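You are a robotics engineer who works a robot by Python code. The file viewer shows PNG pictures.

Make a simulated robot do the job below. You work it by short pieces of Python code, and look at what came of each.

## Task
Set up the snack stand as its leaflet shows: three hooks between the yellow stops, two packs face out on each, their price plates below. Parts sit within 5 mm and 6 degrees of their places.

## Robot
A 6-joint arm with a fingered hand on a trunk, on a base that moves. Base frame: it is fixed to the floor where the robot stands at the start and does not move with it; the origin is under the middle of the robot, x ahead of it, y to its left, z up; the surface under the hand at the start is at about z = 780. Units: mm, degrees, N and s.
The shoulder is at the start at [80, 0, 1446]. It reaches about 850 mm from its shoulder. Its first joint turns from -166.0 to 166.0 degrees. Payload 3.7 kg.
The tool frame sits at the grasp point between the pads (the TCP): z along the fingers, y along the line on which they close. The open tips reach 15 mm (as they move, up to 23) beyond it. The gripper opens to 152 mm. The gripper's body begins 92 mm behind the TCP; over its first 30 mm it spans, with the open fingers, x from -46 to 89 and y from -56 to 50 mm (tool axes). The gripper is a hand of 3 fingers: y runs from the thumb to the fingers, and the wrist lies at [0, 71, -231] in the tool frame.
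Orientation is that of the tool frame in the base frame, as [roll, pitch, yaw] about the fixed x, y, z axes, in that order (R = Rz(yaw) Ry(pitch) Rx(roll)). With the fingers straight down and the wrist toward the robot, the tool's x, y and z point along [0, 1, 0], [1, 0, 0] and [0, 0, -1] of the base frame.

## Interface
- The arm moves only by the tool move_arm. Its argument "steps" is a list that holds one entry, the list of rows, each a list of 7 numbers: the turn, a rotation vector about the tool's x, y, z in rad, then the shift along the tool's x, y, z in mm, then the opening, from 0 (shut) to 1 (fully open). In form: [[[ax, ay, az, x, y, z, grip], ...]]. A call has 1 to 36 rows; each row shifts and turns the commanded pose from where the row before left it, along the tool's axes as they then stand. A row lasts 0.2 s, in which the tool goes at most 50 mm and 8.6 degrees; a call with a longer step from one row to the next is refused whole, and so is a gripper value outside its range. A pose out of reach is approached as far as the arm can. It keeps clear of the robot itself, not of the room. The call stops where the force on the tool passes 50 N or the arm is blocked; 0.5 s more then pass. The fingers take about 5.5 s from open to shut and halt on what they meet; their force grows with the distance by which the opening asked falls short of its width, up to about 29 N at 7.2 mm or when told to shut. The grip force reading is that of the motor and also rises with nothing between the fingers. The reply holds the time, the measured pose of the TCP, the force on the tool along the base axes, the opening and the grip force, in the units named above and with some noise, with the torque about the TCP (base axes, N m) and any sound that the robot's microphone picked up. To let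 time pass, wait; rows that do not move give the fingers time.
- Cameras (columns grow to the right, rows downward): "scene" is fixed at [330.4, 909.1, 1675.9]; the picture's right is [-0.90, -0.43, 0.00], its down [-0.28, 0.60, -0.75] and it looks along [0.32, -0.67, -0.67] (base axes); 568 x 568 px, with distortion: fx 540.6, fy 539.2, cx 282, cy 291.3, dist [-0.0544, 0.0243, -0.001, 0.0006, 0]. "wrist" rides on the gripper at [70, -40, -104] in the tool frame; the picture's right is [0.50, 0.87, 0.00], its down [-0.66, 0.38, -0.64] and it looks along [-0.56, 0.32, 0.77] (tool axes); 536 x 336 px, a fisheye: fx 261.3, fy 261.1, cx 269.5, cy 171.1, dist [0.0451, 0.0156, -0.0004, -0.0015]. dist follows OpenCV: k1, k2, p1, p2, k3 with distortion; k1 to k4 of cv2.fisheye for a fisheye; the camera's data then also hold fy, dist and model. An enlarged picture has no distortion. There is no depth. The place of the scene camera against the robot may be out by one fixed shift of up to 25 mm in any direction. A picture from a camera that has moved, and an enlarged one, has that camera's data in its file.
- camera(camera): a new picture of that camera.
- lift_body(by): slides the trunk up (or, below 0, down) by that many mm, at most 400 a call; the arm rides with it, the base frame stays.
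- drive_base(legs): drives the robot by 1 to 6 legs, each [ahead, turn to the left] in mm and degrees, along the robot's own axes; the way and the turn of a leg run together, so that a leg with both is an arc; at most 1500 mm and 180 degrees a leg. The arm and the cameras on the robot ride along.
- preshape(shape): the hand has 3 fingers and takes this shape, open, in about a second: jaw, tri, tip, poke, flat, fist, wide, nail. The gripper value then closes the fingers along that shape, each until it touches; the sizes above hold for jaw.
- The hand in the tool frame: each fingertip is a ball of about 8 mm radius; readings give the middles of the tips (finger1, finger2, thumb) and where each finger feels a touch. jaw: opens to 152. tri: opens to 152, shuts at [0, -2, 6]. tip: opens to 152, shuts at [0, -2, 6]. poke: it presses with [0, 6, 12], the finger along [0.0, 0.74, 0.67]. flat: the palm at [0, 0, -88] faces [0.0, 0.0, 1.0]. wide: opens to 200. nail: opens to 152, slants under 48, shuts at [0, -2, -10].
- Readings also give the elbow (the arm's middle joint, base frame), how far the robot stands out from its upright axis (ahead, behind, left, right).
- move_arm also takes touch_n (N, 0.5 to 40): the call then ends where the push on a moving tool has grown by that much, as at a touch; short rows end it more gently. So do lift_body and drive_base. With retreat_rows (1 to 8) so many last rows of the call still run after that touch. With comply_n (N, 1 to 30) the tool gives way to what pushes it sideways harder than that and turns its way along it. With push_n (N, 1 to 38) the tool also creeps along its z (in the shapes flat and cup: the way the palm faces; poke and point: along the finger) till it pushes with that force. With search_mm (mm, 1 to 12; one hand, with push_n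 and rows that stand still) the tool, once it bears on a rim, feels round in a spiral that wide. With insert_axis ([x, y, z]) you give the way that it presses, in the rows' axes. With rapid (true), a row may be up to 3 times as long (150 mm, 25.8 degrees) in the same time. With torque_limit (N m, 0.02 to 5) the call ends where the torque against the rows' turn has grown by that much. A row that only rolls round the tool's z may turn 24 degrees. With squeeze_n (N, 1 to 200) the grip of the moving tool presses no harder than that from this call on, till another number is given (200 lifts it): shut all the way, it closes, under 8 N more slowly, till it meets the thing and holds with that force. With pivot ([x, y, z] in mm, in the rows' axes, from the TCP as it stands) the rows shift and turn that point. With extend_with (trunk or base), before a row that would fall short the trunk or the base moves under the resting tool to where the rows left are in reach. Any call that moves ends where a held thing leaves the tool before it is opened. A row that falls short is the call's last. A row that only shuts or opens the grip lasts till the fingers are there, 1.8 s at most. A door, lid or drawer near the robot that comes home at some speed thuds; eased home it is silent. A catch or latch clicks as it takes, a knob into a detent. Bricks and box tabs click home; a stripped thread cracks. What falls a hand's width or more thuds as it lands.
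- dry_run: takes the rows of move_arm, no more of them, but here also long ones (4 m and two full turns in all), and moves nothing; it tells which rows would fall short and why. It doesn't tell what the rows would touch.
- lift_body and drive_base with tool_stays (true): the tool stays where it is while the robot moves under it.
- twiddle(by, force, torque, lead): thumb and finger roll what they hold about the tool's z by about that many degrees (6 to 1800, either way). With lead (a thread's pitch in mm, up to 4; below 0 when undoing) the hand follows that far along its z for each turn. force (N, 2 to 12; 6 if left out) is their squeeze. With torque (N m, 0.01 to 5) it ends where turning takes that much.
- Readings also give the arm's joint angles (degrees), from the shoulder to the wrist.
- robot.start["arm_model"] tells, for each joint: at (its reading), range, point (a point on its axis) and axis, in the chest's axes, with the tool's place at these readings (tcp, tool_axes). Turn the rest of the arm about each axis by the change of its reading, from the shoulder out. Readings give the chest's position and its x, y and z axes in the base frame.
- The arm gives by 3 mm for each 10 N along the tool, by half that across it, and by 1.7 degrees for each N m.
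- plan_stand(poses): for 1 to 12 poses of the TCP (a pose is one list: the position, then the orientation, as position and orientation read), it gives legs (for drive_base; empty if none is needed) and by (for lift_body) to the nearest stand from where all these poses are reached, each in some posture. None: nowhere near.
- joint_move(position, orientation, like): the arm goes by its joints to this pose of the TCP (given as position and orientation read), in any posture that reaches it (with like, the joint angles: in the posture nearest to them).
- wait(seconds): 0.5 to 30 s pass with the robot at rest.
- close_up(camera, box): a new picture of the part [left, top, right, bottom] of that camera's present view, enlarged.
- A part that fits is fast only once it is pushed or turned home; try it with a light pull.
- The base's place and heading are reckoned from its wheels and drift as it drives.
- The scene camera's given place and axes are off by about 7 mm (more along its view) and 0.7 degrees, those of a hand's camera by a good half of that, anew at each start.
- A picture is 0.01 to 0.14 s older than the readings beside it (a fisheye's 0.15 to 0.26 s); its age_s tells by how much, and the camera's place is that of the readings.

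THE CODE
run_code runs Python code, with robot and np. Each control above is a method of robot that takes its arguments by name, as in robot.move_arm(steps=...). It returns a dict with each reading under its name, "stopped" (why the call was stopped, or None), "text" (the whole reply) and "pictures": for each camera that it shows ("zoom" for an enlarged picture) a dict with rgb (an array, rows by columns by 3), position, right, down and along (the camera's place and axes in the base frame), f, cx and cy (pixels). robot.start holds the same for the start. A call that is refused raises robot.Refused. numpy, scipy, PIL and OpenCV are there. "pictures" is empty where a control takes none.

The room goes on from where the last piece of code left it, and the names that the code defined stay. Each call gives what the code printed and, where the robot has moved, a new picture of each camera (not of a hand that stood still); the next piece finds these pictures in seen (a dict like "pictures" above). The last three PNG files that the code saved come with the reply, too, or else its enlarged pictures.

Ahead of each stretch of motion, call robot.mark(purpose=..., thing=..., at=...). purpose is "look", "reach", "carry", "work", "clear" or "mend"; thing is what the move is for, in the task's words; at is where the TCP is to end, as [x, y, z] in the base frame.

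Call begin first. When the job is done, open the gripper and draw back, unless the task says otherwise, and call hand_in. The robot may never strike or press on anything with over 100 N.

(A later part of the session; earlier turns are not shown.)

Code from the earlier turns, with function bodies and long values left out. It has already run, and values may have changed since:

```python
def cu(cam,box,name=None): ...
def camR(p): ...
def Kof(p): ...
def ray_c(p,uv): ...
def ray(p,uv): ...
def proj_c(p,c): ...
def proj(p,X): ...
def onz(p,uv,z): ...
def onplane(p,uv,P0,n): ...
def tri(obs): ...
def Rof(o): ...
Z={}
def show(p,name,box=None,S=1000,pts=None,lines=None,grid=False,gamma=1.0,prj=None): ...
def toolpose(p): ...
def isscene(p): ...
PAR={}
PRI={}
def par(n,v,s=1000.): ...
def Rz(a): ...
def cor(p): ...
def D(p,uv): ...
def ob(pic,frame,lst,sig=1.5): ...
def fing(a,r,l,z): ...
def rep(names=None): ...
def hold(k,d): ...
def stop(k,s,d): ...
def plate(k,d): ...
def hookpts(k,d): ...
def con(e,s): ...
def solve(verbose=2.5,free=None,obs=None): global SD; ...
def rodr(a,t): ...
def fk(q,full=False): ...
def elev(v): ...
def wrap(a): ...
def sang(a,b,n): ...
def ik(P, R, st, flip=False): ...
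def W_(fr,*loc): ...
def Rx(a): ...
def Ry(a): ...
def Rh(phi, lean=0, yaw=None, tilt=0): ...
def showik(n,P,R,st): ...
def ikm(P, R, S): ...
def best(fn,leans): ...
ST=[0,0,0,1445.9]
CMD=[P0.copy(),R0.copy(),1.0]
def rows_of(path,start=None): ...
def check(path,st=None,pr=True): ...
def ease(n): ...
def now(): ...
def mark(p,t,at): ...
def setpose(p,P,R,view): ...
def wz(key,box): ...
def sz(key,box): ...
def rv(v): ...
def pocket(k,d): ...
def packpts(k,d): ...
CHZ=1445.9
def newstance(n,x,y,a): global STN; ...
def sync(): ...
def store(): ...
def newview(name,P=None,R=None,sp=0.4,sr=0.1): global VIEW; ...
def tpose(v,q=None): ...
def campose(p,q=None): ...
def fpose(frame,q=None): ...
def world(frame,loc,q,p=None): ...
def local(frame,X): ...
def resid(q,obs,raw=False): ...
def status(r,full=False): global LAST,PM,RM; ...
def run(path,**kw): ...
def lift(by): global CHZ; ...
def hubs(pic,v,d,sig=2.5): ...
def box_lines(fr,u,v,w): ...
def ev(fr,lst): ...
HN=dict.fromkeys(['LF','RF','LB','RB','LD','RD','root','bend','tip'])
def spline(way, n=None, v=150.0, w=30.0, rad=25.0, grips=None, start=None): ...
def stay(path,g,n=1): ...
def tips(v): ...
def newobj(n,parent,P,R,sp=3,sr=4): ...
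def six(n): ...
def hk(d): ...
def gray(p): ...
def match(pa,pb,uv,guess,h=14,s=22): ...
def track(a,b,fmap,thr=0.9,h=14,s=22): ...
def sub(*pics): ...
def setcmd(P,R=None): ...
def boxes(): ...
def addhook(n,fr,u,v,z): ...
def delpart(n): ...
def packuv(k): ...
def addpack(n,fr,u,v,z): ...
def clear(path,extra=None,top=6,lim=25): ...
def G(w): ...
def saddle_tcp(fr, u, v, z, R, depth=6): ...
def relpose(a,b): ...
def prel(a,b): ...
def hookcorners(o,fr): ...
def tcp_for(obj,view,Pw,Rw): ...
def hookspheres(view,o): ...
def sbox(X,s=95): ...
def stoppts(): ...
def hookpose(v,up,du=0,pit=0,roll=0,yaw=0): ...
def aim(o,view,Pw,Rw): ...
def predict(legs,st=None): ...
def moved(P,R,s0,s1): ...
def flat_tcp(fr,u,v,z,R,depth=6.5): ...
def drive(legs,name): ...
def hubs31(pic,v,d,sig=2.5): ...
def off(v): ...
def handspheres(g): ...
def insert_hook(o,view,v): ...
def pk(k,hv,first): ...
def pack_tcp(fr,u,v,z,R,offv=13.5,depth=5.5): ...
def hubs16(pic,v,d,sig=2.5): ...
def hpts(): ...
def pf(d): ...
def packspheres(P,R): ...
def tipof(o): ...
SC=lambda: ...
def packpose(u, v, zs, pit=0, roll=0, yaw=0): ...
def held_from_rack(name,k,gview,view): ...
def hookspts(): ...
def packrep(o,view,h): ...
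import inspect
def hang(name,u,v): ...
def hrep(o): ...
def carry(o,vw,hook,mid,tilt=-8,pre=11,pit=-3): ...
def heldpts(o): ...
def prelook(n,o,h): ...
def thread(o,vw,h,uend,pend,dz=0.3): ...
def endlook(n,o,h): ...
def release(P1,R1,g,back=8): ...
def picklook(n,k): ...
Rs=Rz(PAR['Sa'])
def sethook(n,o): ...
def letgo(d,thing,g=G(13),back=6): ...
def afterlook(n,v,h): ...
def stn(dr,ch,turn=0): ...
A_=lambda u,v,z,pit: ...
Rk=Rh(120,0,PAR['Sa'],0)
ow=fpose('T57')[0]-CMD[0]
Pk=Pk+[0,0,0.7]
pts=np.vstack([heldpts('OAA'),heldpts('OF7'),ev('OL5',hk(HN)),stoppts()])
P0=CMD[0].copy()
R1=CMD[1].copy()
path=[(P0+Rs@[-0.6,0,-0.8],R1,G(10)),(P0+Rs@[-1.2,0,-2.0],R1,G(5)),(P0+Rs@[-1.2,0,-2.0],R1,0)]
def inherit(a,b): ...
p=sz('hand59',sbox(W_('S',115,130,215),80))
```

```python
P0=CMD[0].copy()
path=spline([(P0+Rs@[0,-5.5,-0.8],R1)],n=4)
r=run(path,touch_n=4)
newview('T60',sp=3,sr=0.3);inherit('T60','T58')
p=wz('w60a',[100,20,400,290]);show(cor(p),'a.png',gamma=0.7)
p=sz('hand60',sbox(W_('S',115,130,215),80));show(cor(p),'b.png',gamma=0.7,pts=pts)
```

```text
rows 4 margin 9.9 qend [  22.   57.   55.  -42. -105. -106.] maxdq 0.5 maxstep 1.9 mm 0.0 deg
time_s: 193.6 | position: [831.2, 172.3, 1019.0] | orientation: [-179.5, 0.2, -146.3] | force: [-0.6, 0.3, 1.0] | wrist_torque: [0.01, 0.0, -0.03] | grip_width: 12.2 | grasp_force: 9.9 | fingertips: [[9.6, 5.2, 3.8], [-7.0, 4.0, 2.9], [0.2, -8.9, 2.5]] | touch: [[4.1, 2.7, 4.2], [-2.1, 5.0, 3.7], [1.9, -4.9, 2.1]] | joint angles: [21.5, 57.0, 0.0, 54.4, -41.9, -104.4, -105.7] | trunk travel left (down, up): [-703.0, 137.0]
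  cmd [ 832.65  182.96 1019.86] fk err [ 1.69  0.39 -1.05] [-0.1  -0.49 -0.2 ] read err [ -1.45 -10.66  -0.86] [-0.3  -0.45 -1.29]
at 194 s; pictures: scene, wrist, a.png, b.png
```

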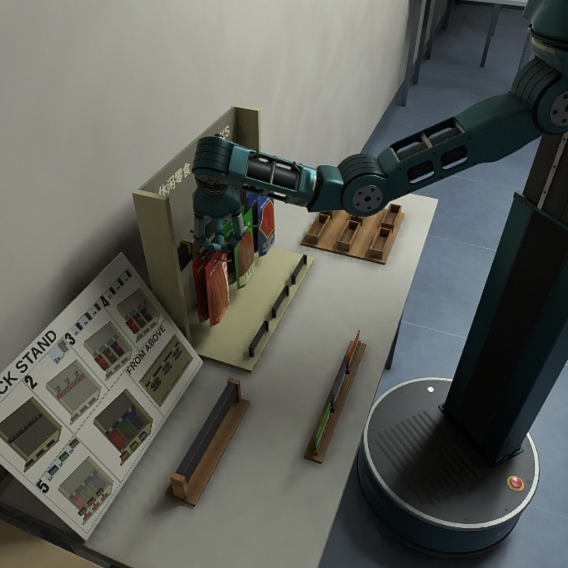

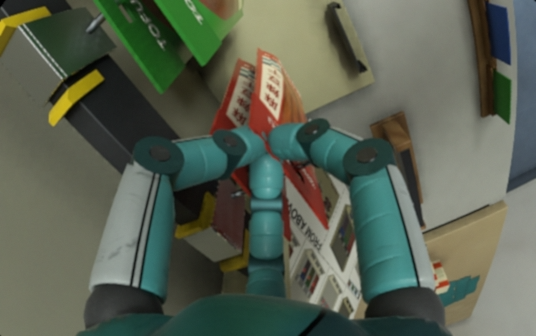

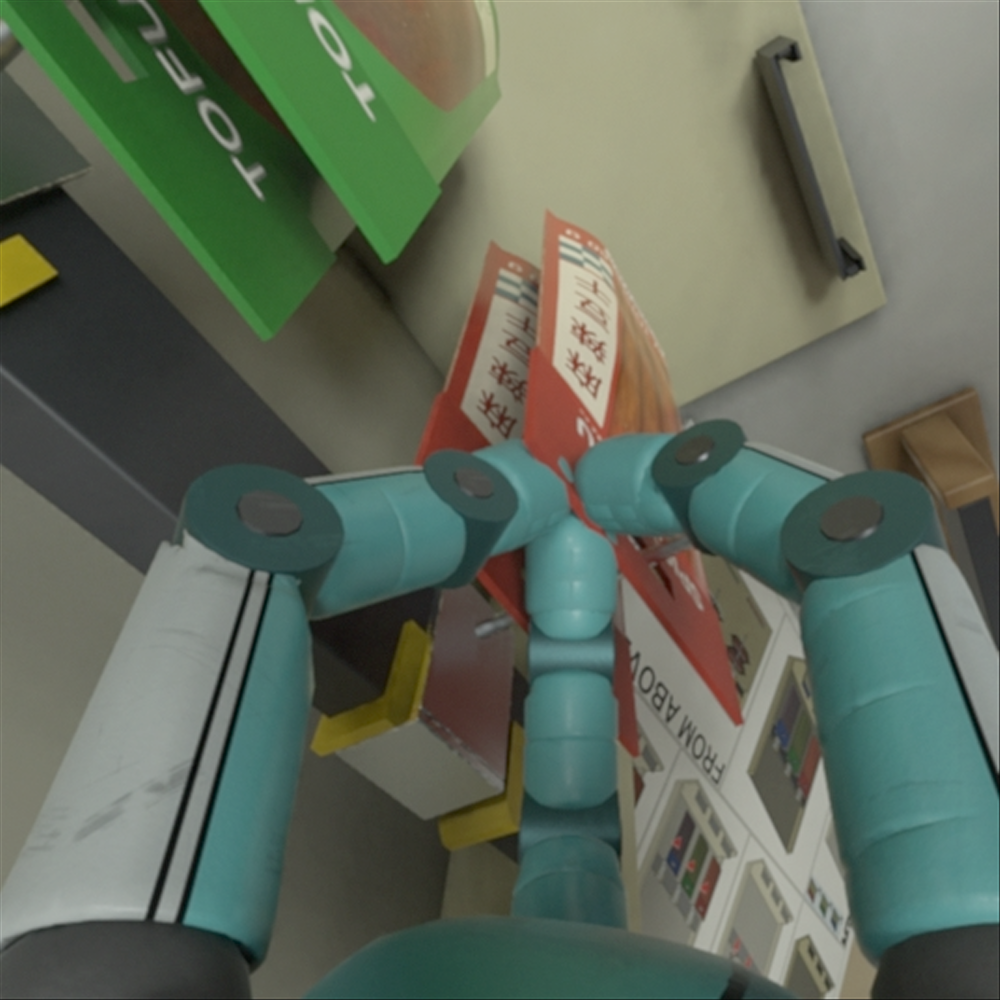

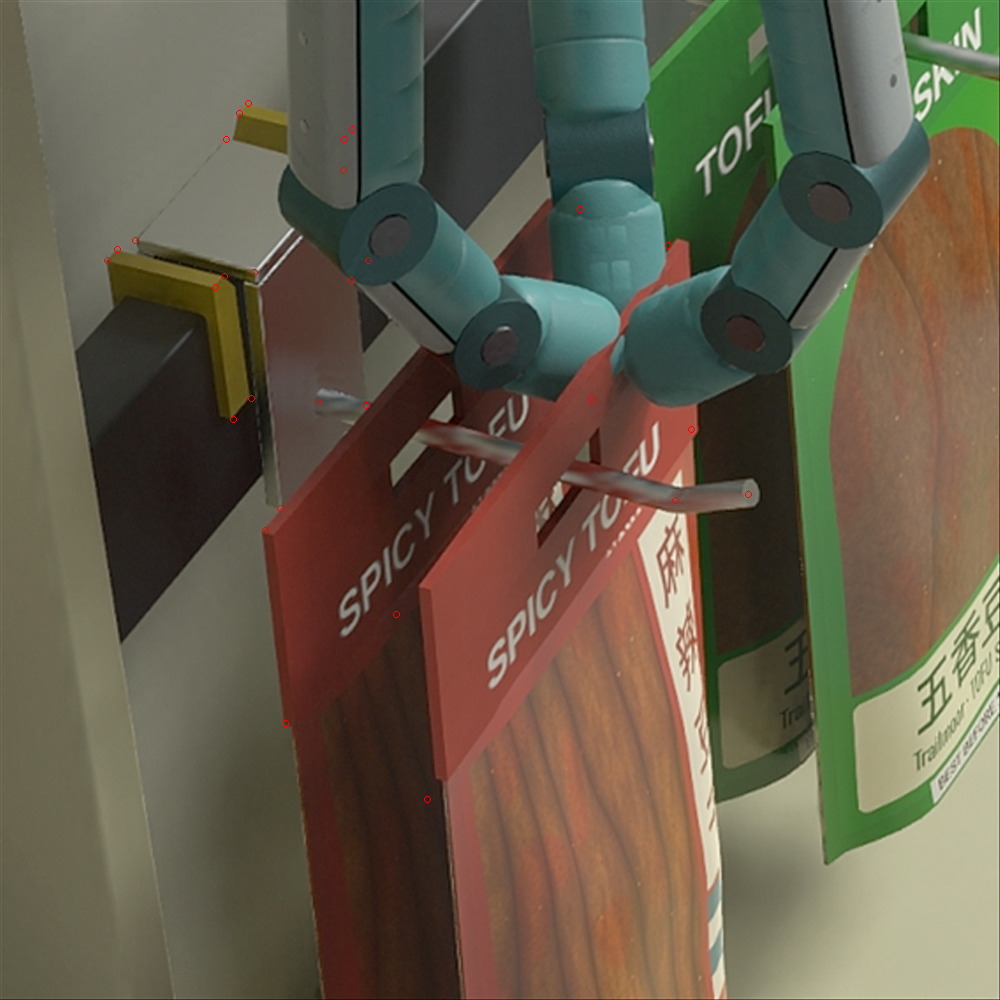

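```python
hang('OF8',129.5,128.4);hang('OA6',105,129)
ob('w60a','OL5',hk(dict(root=(477,630),LB=(426,821),LF=(504,790),RF=(420,716))))
ob('w60a','S',stop('L',-1,dict(BO=(410,619),BI=(430,636),TBO=(310,747)))+stop('M',1,dict(BO=(60,276),BI=(19,233)))+[('(hu0,hp+hw,tb+hh)',(867,268)),('(hu1,hp+hw,tb+hh)',(842,281)),('(0,Wd,tb)',(887,305))])
ob('w60a','OA6',pf(dict(TL=(744,722),BR=(538,345))),sig=2)
ob('w60a','OF8',pf(dict(TL=(640,756),BR=(446,391))),sig=2)
ob('hand60','OA6',pf(dict(TR=(688,242),bTR=(677,238),TL=(430,589),bTL=(418,586),BL=(447,780),bBL=(435,777))))
ob('hand60','OF8',pf(dict(TL=(273,533),bTL=(261,530),BL=(287,723),bBL=(275,720))))
solve(free=six('T60')+six('OA6')+six('OF8'),obs=sub('w60a','hand60'))
hrep('OA6');hrep('OF8');print(off('T60'));print(local('S',tips('T60')))
```

```text
rms 1.290353735505219
   w60a (su,0+svo,szb) [ 60. 276.] [-1.66 -4.85]
OA6 in S [104.03 130.18 238.81] rpy [-0.48 -1.57  1.11]
slot [104.45 130.06 223.38]
OF8 in S [129.51 128.34 239.67] rpy [-0.   -3.23 -2.38]
slot [130.38 128.3  224.25]
[-3.1  -1.04 -0.08]
[[ 97.19 102.09 236.18]
 [112.21 109.27 237.11]
 [112.33  94.5  237.59]]
at 194 s; pictures: none, as the robot has not moved
```

```python
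r=letgo([0.6,-0.7,0.2],'second red pack',g=G(15),back=8)
afterlook(61,130,'OL5');inherit('T61','T60')
```

```text
rows 9 margin 4.8 qend [  21.   58.   61.  -43. -110. -111.] maxdq 2.1 maxstep 10.5 mm 0.0 deg
rows 9 margin 4.8 qend [  21.   58.   61.  -43. -110. -111.] maxdq 2.1 maxstep 10.5 mm 0.0 deg
time_s: 195.7 | position: [823.8, 170.3, 1053.5] | orientation: [-179.6, 0.4, -146.3] | force: [-0.5, -0.7, 0.5] | wrist_torque: [-0.01, -0.01, -0.01] | grip_width: 14.8 | grasp_force: 0.1 | fingertips: [[13.5, 8.2, 7.1], [-14.1, 8.0, 6.1], [0.0, -15.1, 6.3]] | joint angles: [21.1, 57.8, 0.0, 60.3, -43.4, -109.5, -110.2] | trunk travel left (down, up): [-703.0, 137.0]
  cmd [ 825.34  181.62 1054.06] fk err [ 1.36  1.24 -1.41] [-0.12 -0.55 -0.13] read err [ -1.54 -11.32  -0.56] [-0.1  -0.56 -1.29]
at 196 s; pictures: scene, wrist, a.png, b.png
```

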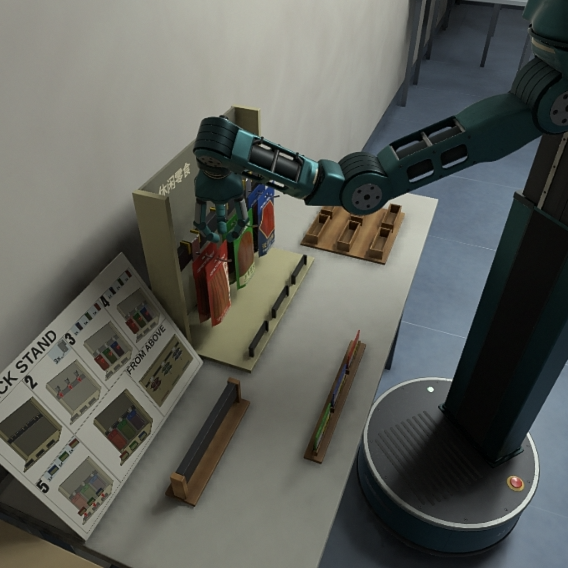

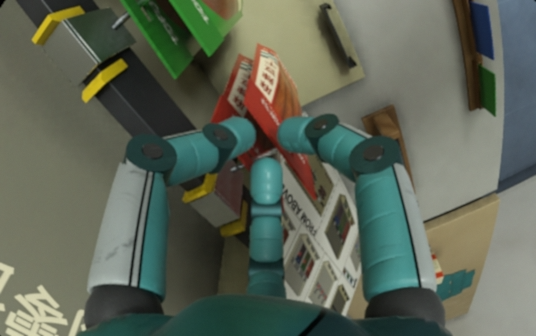

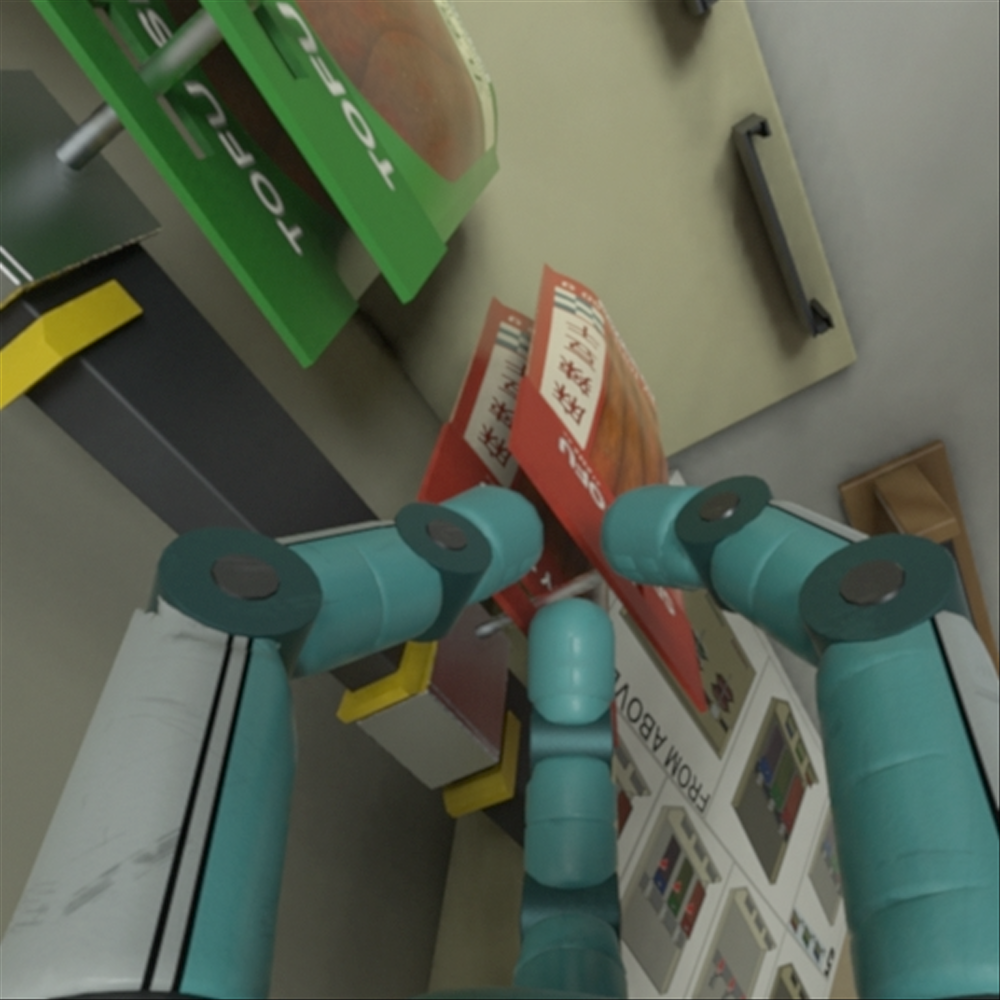

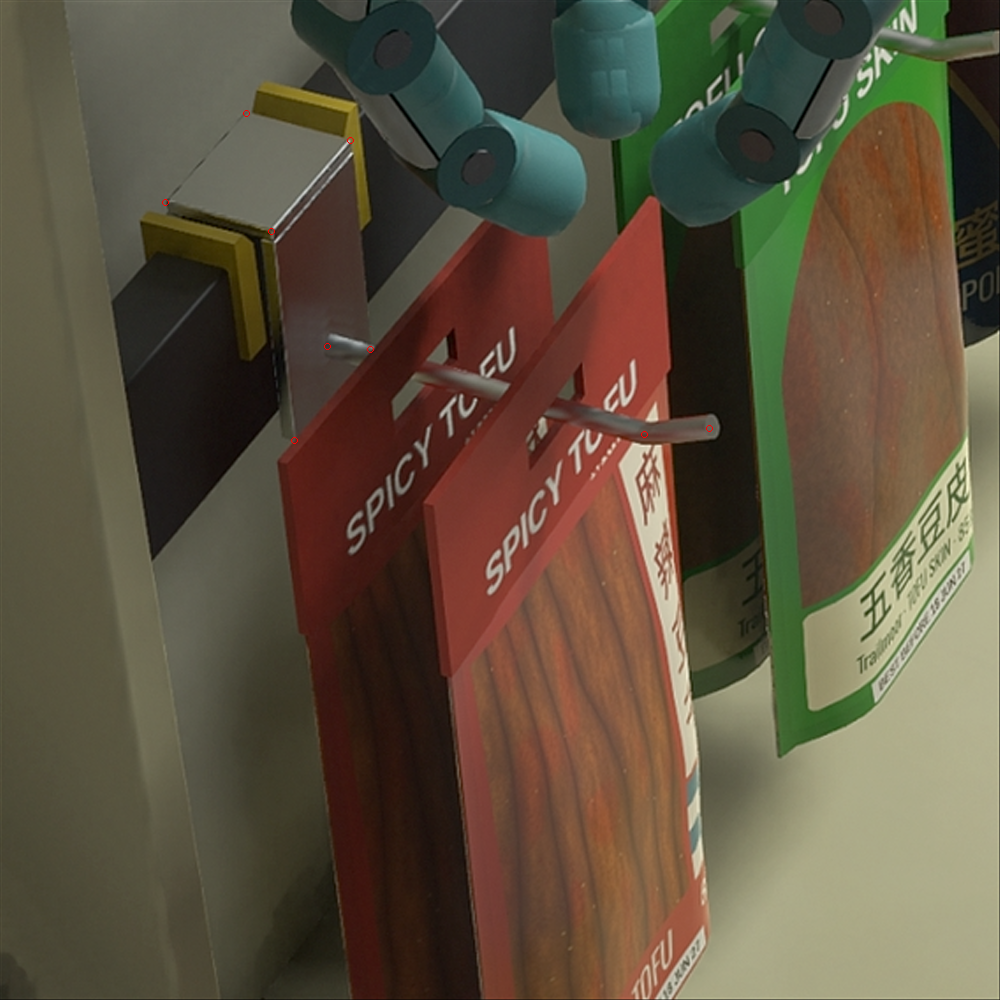

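```python
hang('OF9',129.5,128.4);hang('OA7',105,129)
ob('w61a','OL5',hk(dict(root=(478,633),LB=(431,789),LF=(499,759),RF=(427,690))))
ob('w61a','OM2',hk(dict(LD=(162,229))))
ob('w61a','S',stop('L',-1,dict(TBO=(336,715)))+stop('M',1,dict(BO=(144,311),BI=(113,279)))+[('(hu0,hp+hw,tb+hh)',(835,327)),('(hu1,hp+hw,tb+hh)',(812,338)),('(0,Wd,tb)',(858,360))])
ob('w61a','OA7',pf(dict(TL=(708,709),BR=(527,375),bTR=(508,447))),sig=2)
ob('w61a','OF9',pf(dict(BR=(448,421))),sig=2)
ob('hand61','OA7',pf(dict(bTR=(652,195),TL=(434,507),bTL=(423,504),BL=(453,678),bBL=(442,675),BR=(673,369))))
ob('hand61','OF9',pf(dict(TL=(288,463),bTL=(277,460),BL=(309,636),bBL=(298,633))))
solve(free=six('T61')+six('OA7')+six('OF9'),obs=sub('w61a','hand61'))
hrep('OA7');hrep('OF9');print(off('T61'),[PAR['T61_'+a] for a in 'abc'])
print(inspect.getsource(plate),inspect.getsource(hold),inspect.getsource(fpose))
print({k:round(v,2) for k,v in PAR.items() if k[0] in 'pPh' and not k.startswith('h1') and not k.startswith('h2')})
p=sz('s61p',sbox(W_('P',0,0,35),150));show(cor(p),'a.png',gamma=0.8)
p=sz('s61h',sbox(W_('S',14,130,30),50));show(cor(p),'b.png',gamma=0.6)
```

```text
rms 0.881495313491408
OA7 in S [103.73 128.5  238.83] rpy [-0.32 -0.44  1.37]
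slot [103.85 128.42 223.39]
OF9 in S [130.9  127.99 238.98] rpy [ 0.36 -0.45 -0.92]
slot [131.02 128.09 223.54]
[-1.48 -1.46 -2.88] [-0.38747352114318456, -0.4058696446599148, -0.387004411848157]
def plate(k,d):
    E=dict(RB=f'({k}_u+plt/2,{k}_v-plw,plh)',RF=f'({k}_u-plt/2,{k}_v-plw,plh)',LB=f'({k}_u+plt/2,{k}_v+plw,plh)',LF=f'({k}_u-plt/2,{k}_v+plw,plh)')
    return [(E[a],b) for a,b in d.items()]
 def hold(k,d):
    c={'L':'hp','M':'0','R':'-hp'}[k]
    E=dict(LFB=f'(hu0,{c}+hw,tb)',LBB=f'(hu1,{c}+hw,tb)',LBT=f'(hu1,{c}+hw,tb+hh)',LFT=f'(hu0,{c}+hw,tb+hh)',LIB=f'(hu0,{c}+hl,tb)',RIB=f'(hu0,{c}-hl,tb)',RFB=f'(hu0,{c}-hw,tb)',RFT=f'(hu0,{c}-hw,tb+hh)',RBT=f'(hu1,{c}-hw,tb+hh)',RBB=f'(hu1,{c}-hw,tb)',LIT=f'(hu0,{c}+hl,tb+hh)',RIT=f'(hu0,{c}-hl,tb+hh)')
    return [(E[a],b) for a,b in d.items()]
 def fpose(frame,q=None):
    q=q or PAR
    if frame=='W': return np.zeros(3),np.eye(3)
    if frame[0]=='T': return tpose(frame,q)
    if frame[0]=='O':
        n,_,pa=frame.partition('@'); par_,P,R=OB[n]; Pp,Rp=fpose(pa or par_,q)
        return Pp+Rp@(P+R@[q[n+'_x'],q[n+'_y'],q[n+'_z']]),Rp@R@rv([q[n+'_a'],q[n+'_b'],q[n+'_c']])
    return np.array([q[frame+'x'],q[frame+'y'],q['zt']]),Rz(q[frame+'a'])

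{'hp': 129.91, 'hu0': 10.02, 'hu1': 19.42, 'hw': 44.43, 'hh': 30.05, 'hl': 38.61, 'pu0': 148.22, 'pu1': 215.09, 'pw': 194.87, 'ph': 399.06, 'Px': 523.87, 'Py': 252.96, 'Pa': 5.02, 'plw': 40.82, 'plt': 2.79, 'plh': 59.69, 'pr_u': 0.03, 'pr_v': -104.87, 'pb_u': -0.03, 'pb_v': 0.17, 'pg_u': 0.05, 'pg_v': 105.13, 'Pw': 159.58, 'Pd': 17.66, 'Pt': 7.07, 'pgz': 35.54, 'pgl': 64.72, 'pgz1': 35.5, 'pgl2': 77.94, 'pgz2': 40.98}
at 196 s; pictures: a.png, b.png
```

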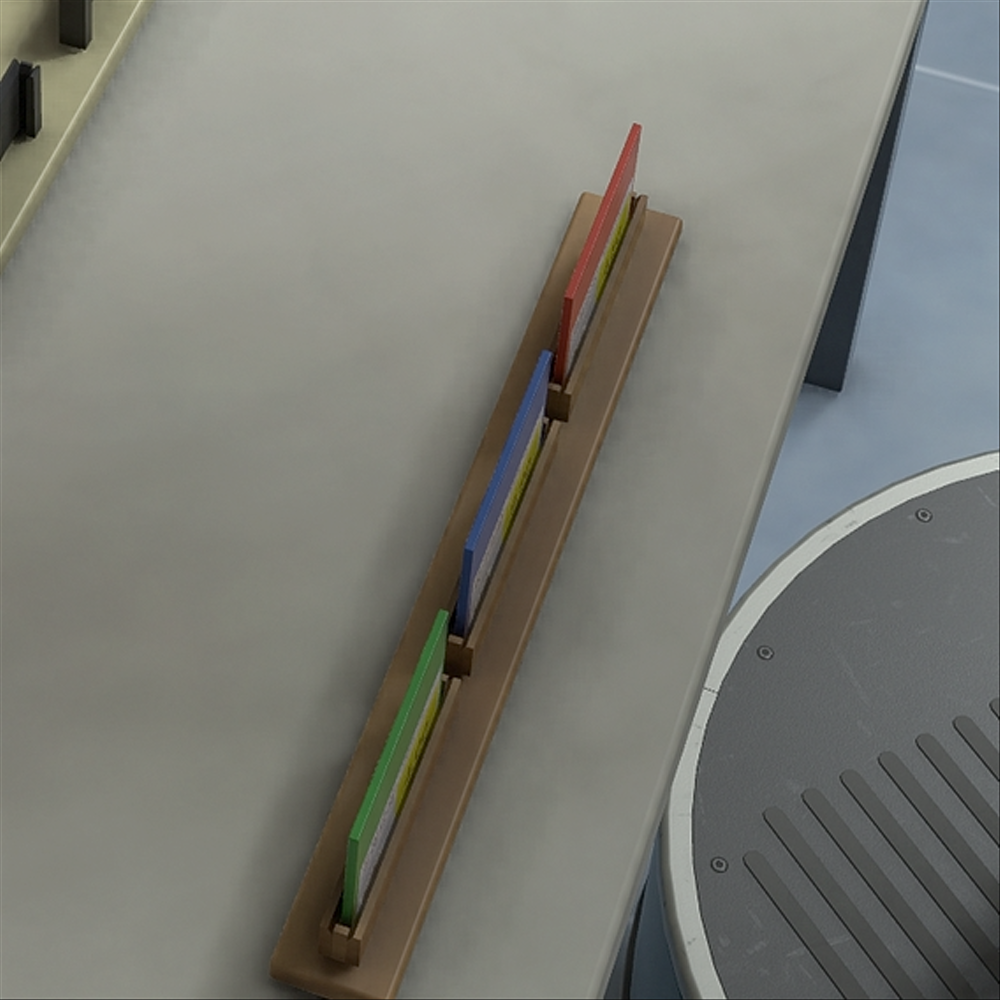

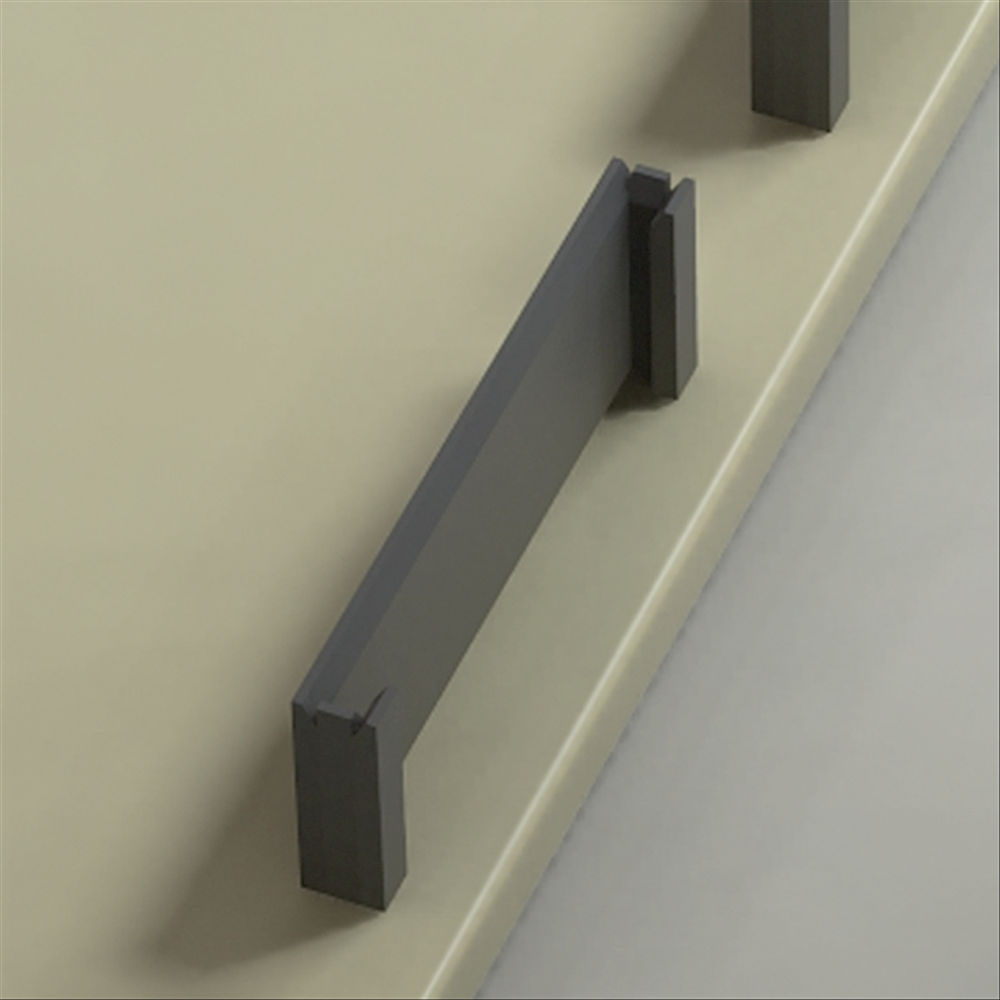

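```python
addpack('hungA','S',103.8,128.5,239);addpack('hungF','S',130.9,128,239)
# re-base the commanded pose on what the pictures measured
Pn=CMD[0]+[-1.6,-1.7,0.5];Rn=rv([-0.1,-0.42,-0.2])@CMD[1]
z4=PAR['B4z'];newstance('B5',ST[0]-4.7,ST[1]-0.7,ST[2]);PAR['B5z']=z4
ST[:]=[PAR['B5x'],PAR['B5y'],PAR['B5a'],CHZ+z4];setcmd(Pn,Rn)
par('pH',52.6,1)
def plf(d):
    return [(f"({'plt/2' if a[0]=='b' else '-plt/2'},{'' if a[-1]=='L' else '-'}plw,{'0' if a[-2]=='T' else '-pH'})",b) for a,b in d.items()]
PLN={k:None for k in('TR','TL','BR','BL','bTR','bTL','bBR','bBL')}
def plate_tcp(k,R,depth=6.5): return W_('P',PAR[k+'_u']+2.4,PAR[k+'_v'],PAR['plh']-depth)-R[:,2]*5.3
Rp=Rh(120,10,PAR['Pa'],0);Pk=plate_tcp('pr',Rp)
clear([(CMD[0]+[0,0,z],CMD[1],CMD[2]) for z in(20,40,60,80)])
mark('reach','red price plate',Pk)
r=lift(80)
path=spline([(W_('S',-60,105,250),Rh(120,6,PAR['Pa'],22)),(Pk+[4,0,42],Rp),(Pk,Rp)],v=165,rad=[60,16,5],grips=G(18))
check(path);clear(path);print([float(round(check([x],pr=False),1)) for x in path])
```

```text
clear: hungA:22.3(f20@0)
time_s: 197.3 | position: [823.5, 170.6, 1131.5] | orientation: [-179.6, 0.5, -146.3] | force: [-1.2, -0.3, 0.0] | wrist_torque: [0.01, 0.0, -0.03] | grip_width: 14.8 | grasp_force: 0.1 | fingertips: [[13.5, 8.2, 7.1], [-14.1, 8.0, 6.1], [0.0, -15.1, 6.3]] | joint angles: [21.2, 57.8, 0.0, 60.1, -43.4, -109.4, -110.2] | trunk travel left (down, up): [-783.0, 57.0]
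  cmd [ 823.74  179.92 1134.56] fk err [-1.35  1.19 -2.74] [-0.12 -0.04  0.03] read err [-0.24 -9.32 -3.06] [ 0.06 -0.22 -1.09]
rows 17 margin 2.0 qend [   3.   -1.   98.  -32. -100.  -78.] maxdq 8.8 maxstep 40.9 mm 4.0 deg
  clear: pr:1.4(th0@16), prack:18.4(th0@16)
[4.9, 3.8, 2.7, 2.0, 2.0, 2.6, 4.1, 5.2, 5.2, 4.8, 4.9, 5.6, 6.5, 8.3, 11.7, 14.1, 15.0]
at 197 s; pictures: scene, wrist
```

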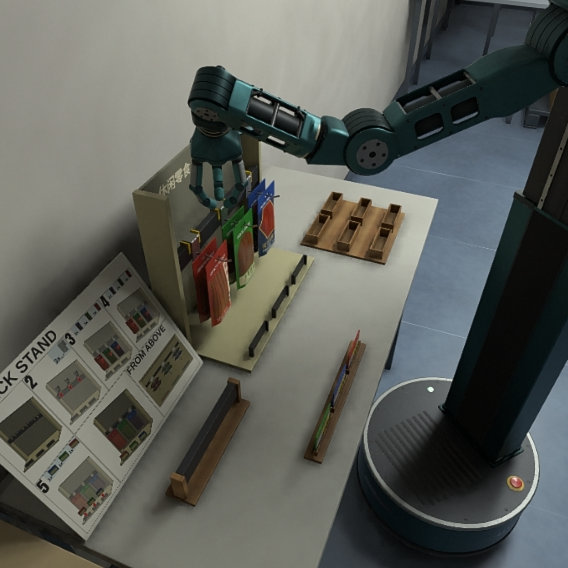

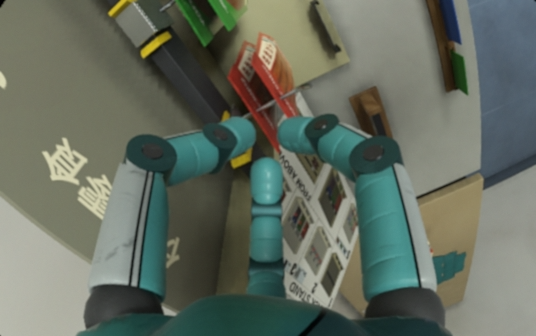

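```python
path=spline([(W_('S',-45,105,240),Rh(120,6,PAR['Pa'],18)),(Pk+[4,0,42],Rp),(Pk+[0,0,20],Rp)],v=160,rad=[60,16,5],grips=G(19))
clear(path,lim=45)
r=run(path)
newview('T62',sp=2,sr=0.25)
def plpts(ks=('pr','pb','pg')): return np.vstack([ev('P',plate(k,dict(RB=0,RF=0,LB=0,LF=0))) for k in ks])
p=wz('w62a',[150,10,390,250]);show(cor(p),'a.png',gamma=0.8,pts=plpts())
p=sz('hand62',sbox(CMD[0]+[0,0,-10],80));show(cor(p),'b.png',gamma=0.8,pts=np.vstack([plpts(),tips('T62')]))
```

```text
clear: pr:6.0(th0@15), prack:38.2(th0@15), pb:42.1(f20@15), postL:44.8(f21@0)
rows 16 margin 2.4 qend [   3.   -1.  103.  -32. -104.  -80.] maxdq 8.3 maxstep 40.7 mm 3.4 deg
time_s: 201.0 | position: [535.6, 142.2, 855.6] | orientation: [171.5, 5.0, -146.5] | force: [0.2, -0.2, -0.7] | wrist_torque: [-0.02, -0.02, 0.03] | grip_width: 18.4 | grasp_force: 0.1 | fingertips: [[15.9, 9.0, 7.0], [-15.5, 9.0, 6.4], [0.4, -18.7, 5.7]] | joint angles: [3.1, -1.3, 0.0, 101.9, -32.4, -103.2, -79.2] | trunk travel left (down, up): [-783.0, 57.0]
  cmd [535.54 147.79 858.16] fk err [-1.11  0.52 -1.57] [-0.03 -0.14 -0.07] read err [ 0.06 -5.59 -2.56] [-0.14 -0.12 -1.16]
at 201 s; pictures: scene, wrist, a.png, b.png
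```

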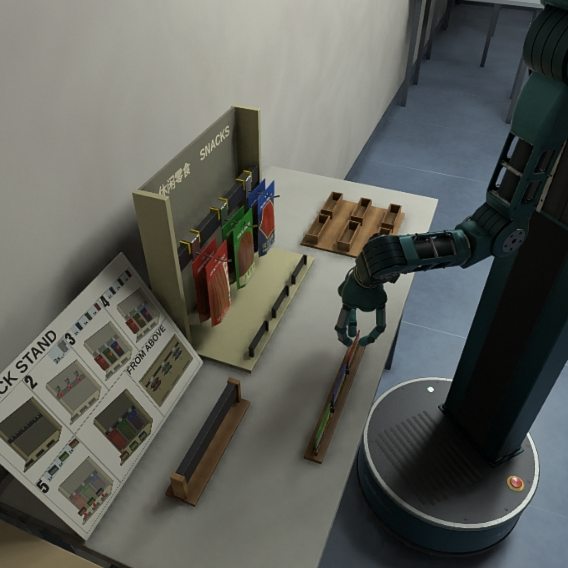

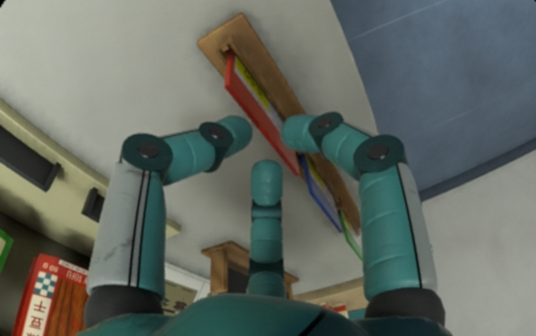

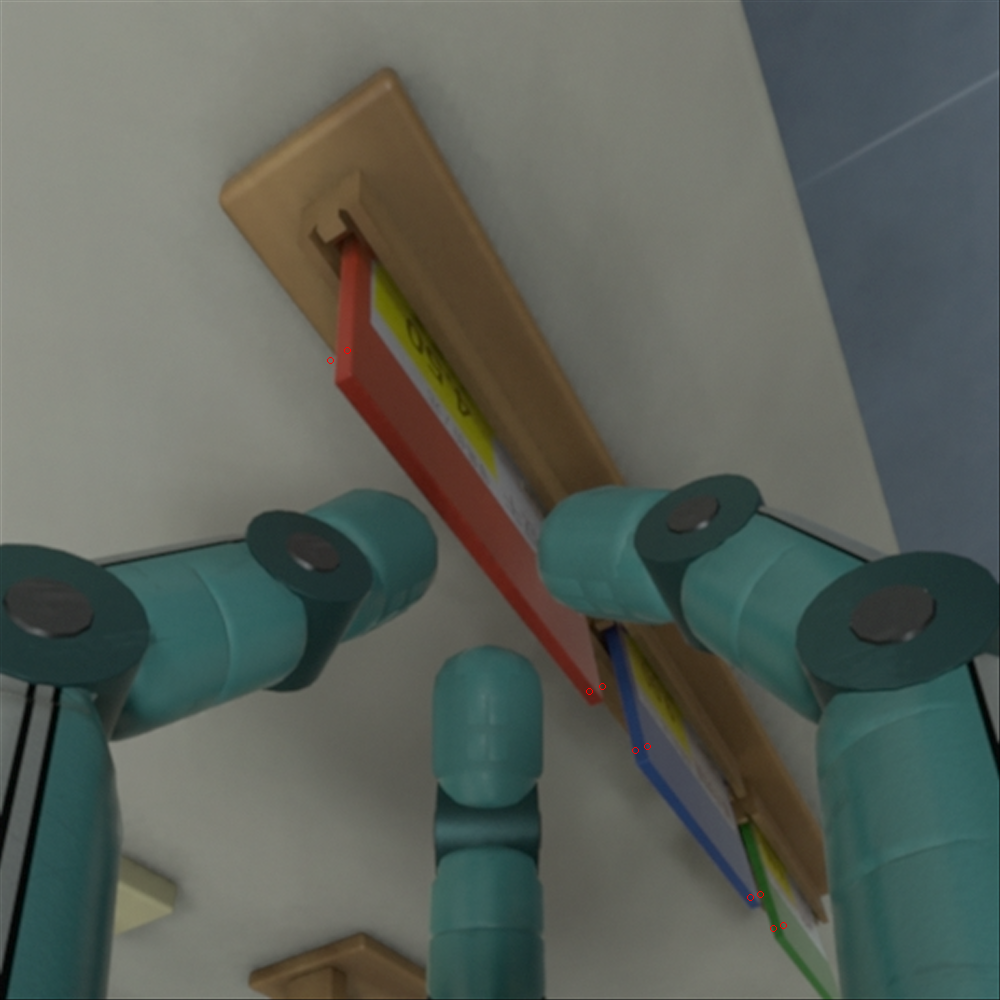

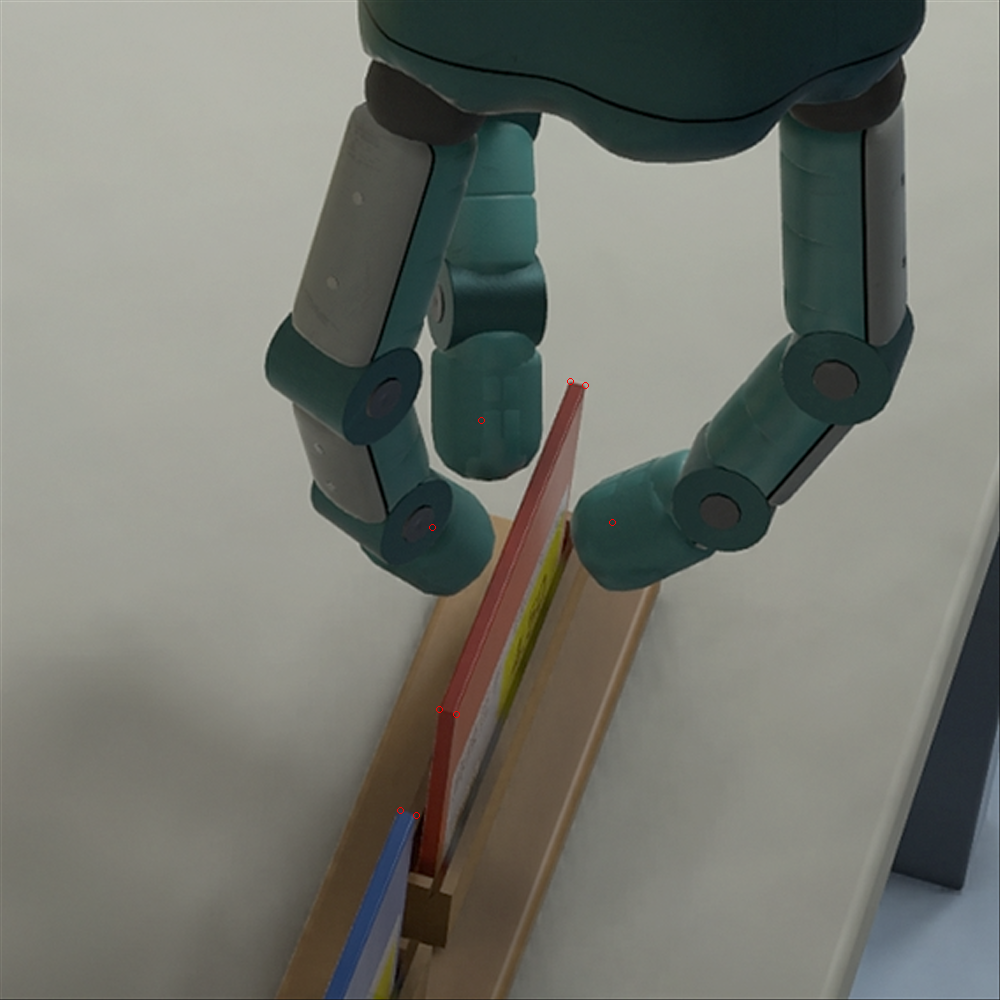

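```python
ob('w62a','P',plate('pr',dict(RB=(334,385),RF=(352,375),LB=(591,705),LF=(603,700)))+plate('pb',dict(RB=(636,762),RF=(648,757),LB=(752,908),LF=(761,905)))+plate('pg',dict(RB=(774,937),RF=(783,933))))
ob('w62a','S',[('(0,Wd,tb)',(176,909))],sig=3)
solve(free=six('T62'),obs=sub('w62a'));print(off('T62'),[PAR['T62_'+a] for a in 'abc'],SD)
print(local('P',tips('T62')))
show(cor(Z['hand62']),'b.png',gamma=0.8,pts=np.vstack([plpts(),tips('T62')]))
def comp(view,P,R):
    Pv,Rv=fpose(view);return P-(Pv-CMD[0]),(Rv@CMD[1].T).T@R
```

```text
rms 0.8738114361527644
[-1.08 -2.78 -0.87] [-0.12172913584048094, -0.1403098677260084, -0.08171643035736921] {'T62_x': np.float64(0.1862382093196718), 'T62_y': np.float64(0.3019318612208831), 'T62_z': np.float64(0.4764649947753249), 'T62_a': np.float64(0.1481951030104518), 'T62_b': np.float64(0.19667118034068412), 'T62_c': np.float64(0.0798323609221087)}
[[ -17.14 -107.39   70.58]
 [  10.07  -92.06   73.92]
 [  10.12 -123.65   69.14]]
at 201 s; pictures: b.png
```

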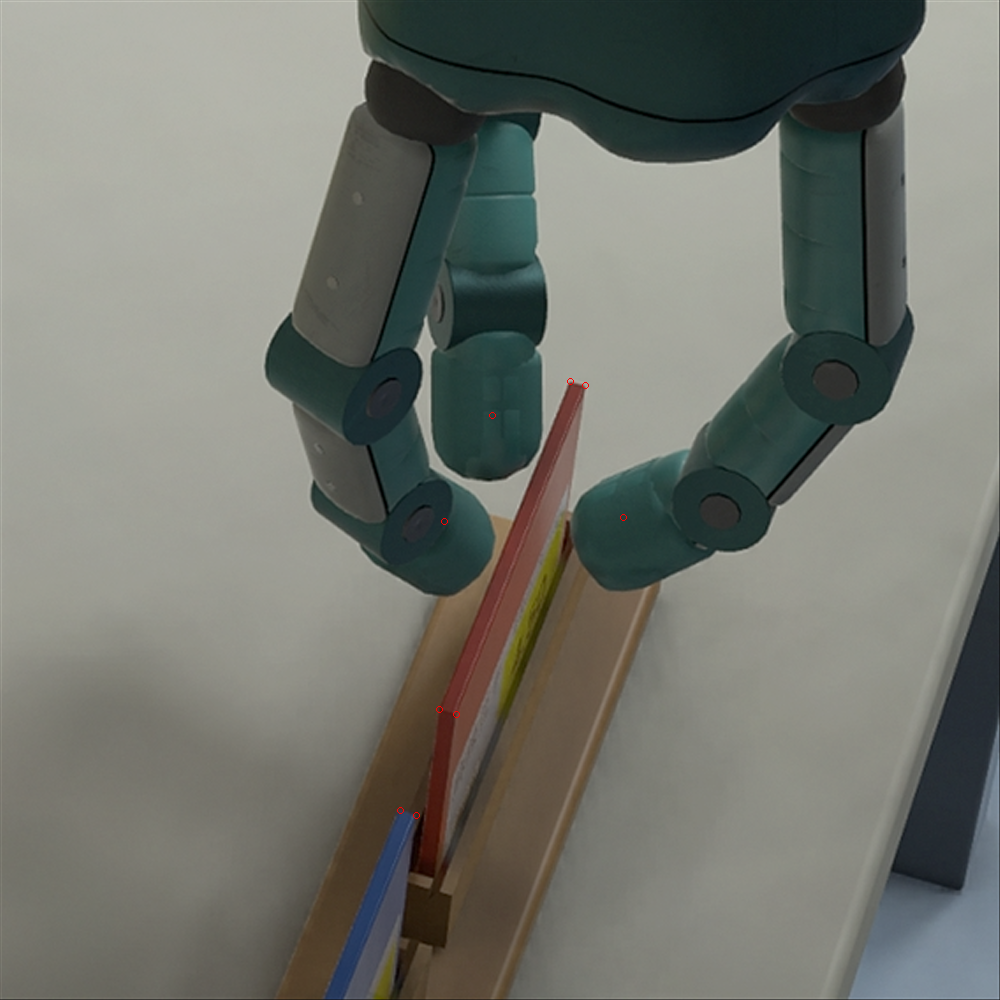

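```python
Pk=plate_tcp('pr',Rp,7)
Pc,Rc=comp('T62',Pk,Rp)
path=spline([(Pc+[0,0,10],Rc),(Pc,Rc)],n=4,rad=6,grips=G(18))
path=stay(path,G(18),1);path=stay(path,0,1)
r=run(path,squeeze_n=14)
newview('T63',sp=2,sr=0.25);inherit('T63','T62')
p=wz('w63a',[150,10,390,250]);show(cor(p),'a.png',gamma=0.7,pts=plpts())
p=sz('hand63',sbox(CMD[0]+[0,0,-10],80));show(cor(p),'b.png',gamma=0.7,pts=np.vstack([plpts(),tips('T63')]))
```

```text
rows 6 margin 11.9 qend [   3.   -1.   98.  -32. -100.  -78.] maxdq 1.7 maxstep 6.9 mm 0.1 deg
time_s: 203.3 | position: [535.0, 146.0, 835.8] | orientation: [171.0, 5.1, -146.1] | force: [-0.5, 0.7, -0.8] | mean force: [-0.42, 0.08, 0.07] | wrist_torque: [-0.01, 0.06, 0.01] | grip_width: 0.9 | grasp_force: 13.8 | fingertips: [[8.7, 5.1, 6.7], [-5.6, 3.8, 4.4], [-0.3, -7.2, 4.4]] | touch: [[5.3, 2.4, 7.5], [-2.5, 3.2, 6.4], [1.6, -2.9, 5.9]] | joint angles: [3.1, -1.0, 0.0, 97.4, -31.5, -99.3, -77.3] | trunk travel left (down, up): [-783.0, 57.0]
  cmd [536.62 150.57 838.53] fk err [-1.92  1.21 -1.43] [0.21 0.01 0.4 ] read err [-1.62 -4.57 -2.73] [ 0.21 -0.06 -0.79]
at 203 s; pictures: scene, wrist, a.png, b.png
```

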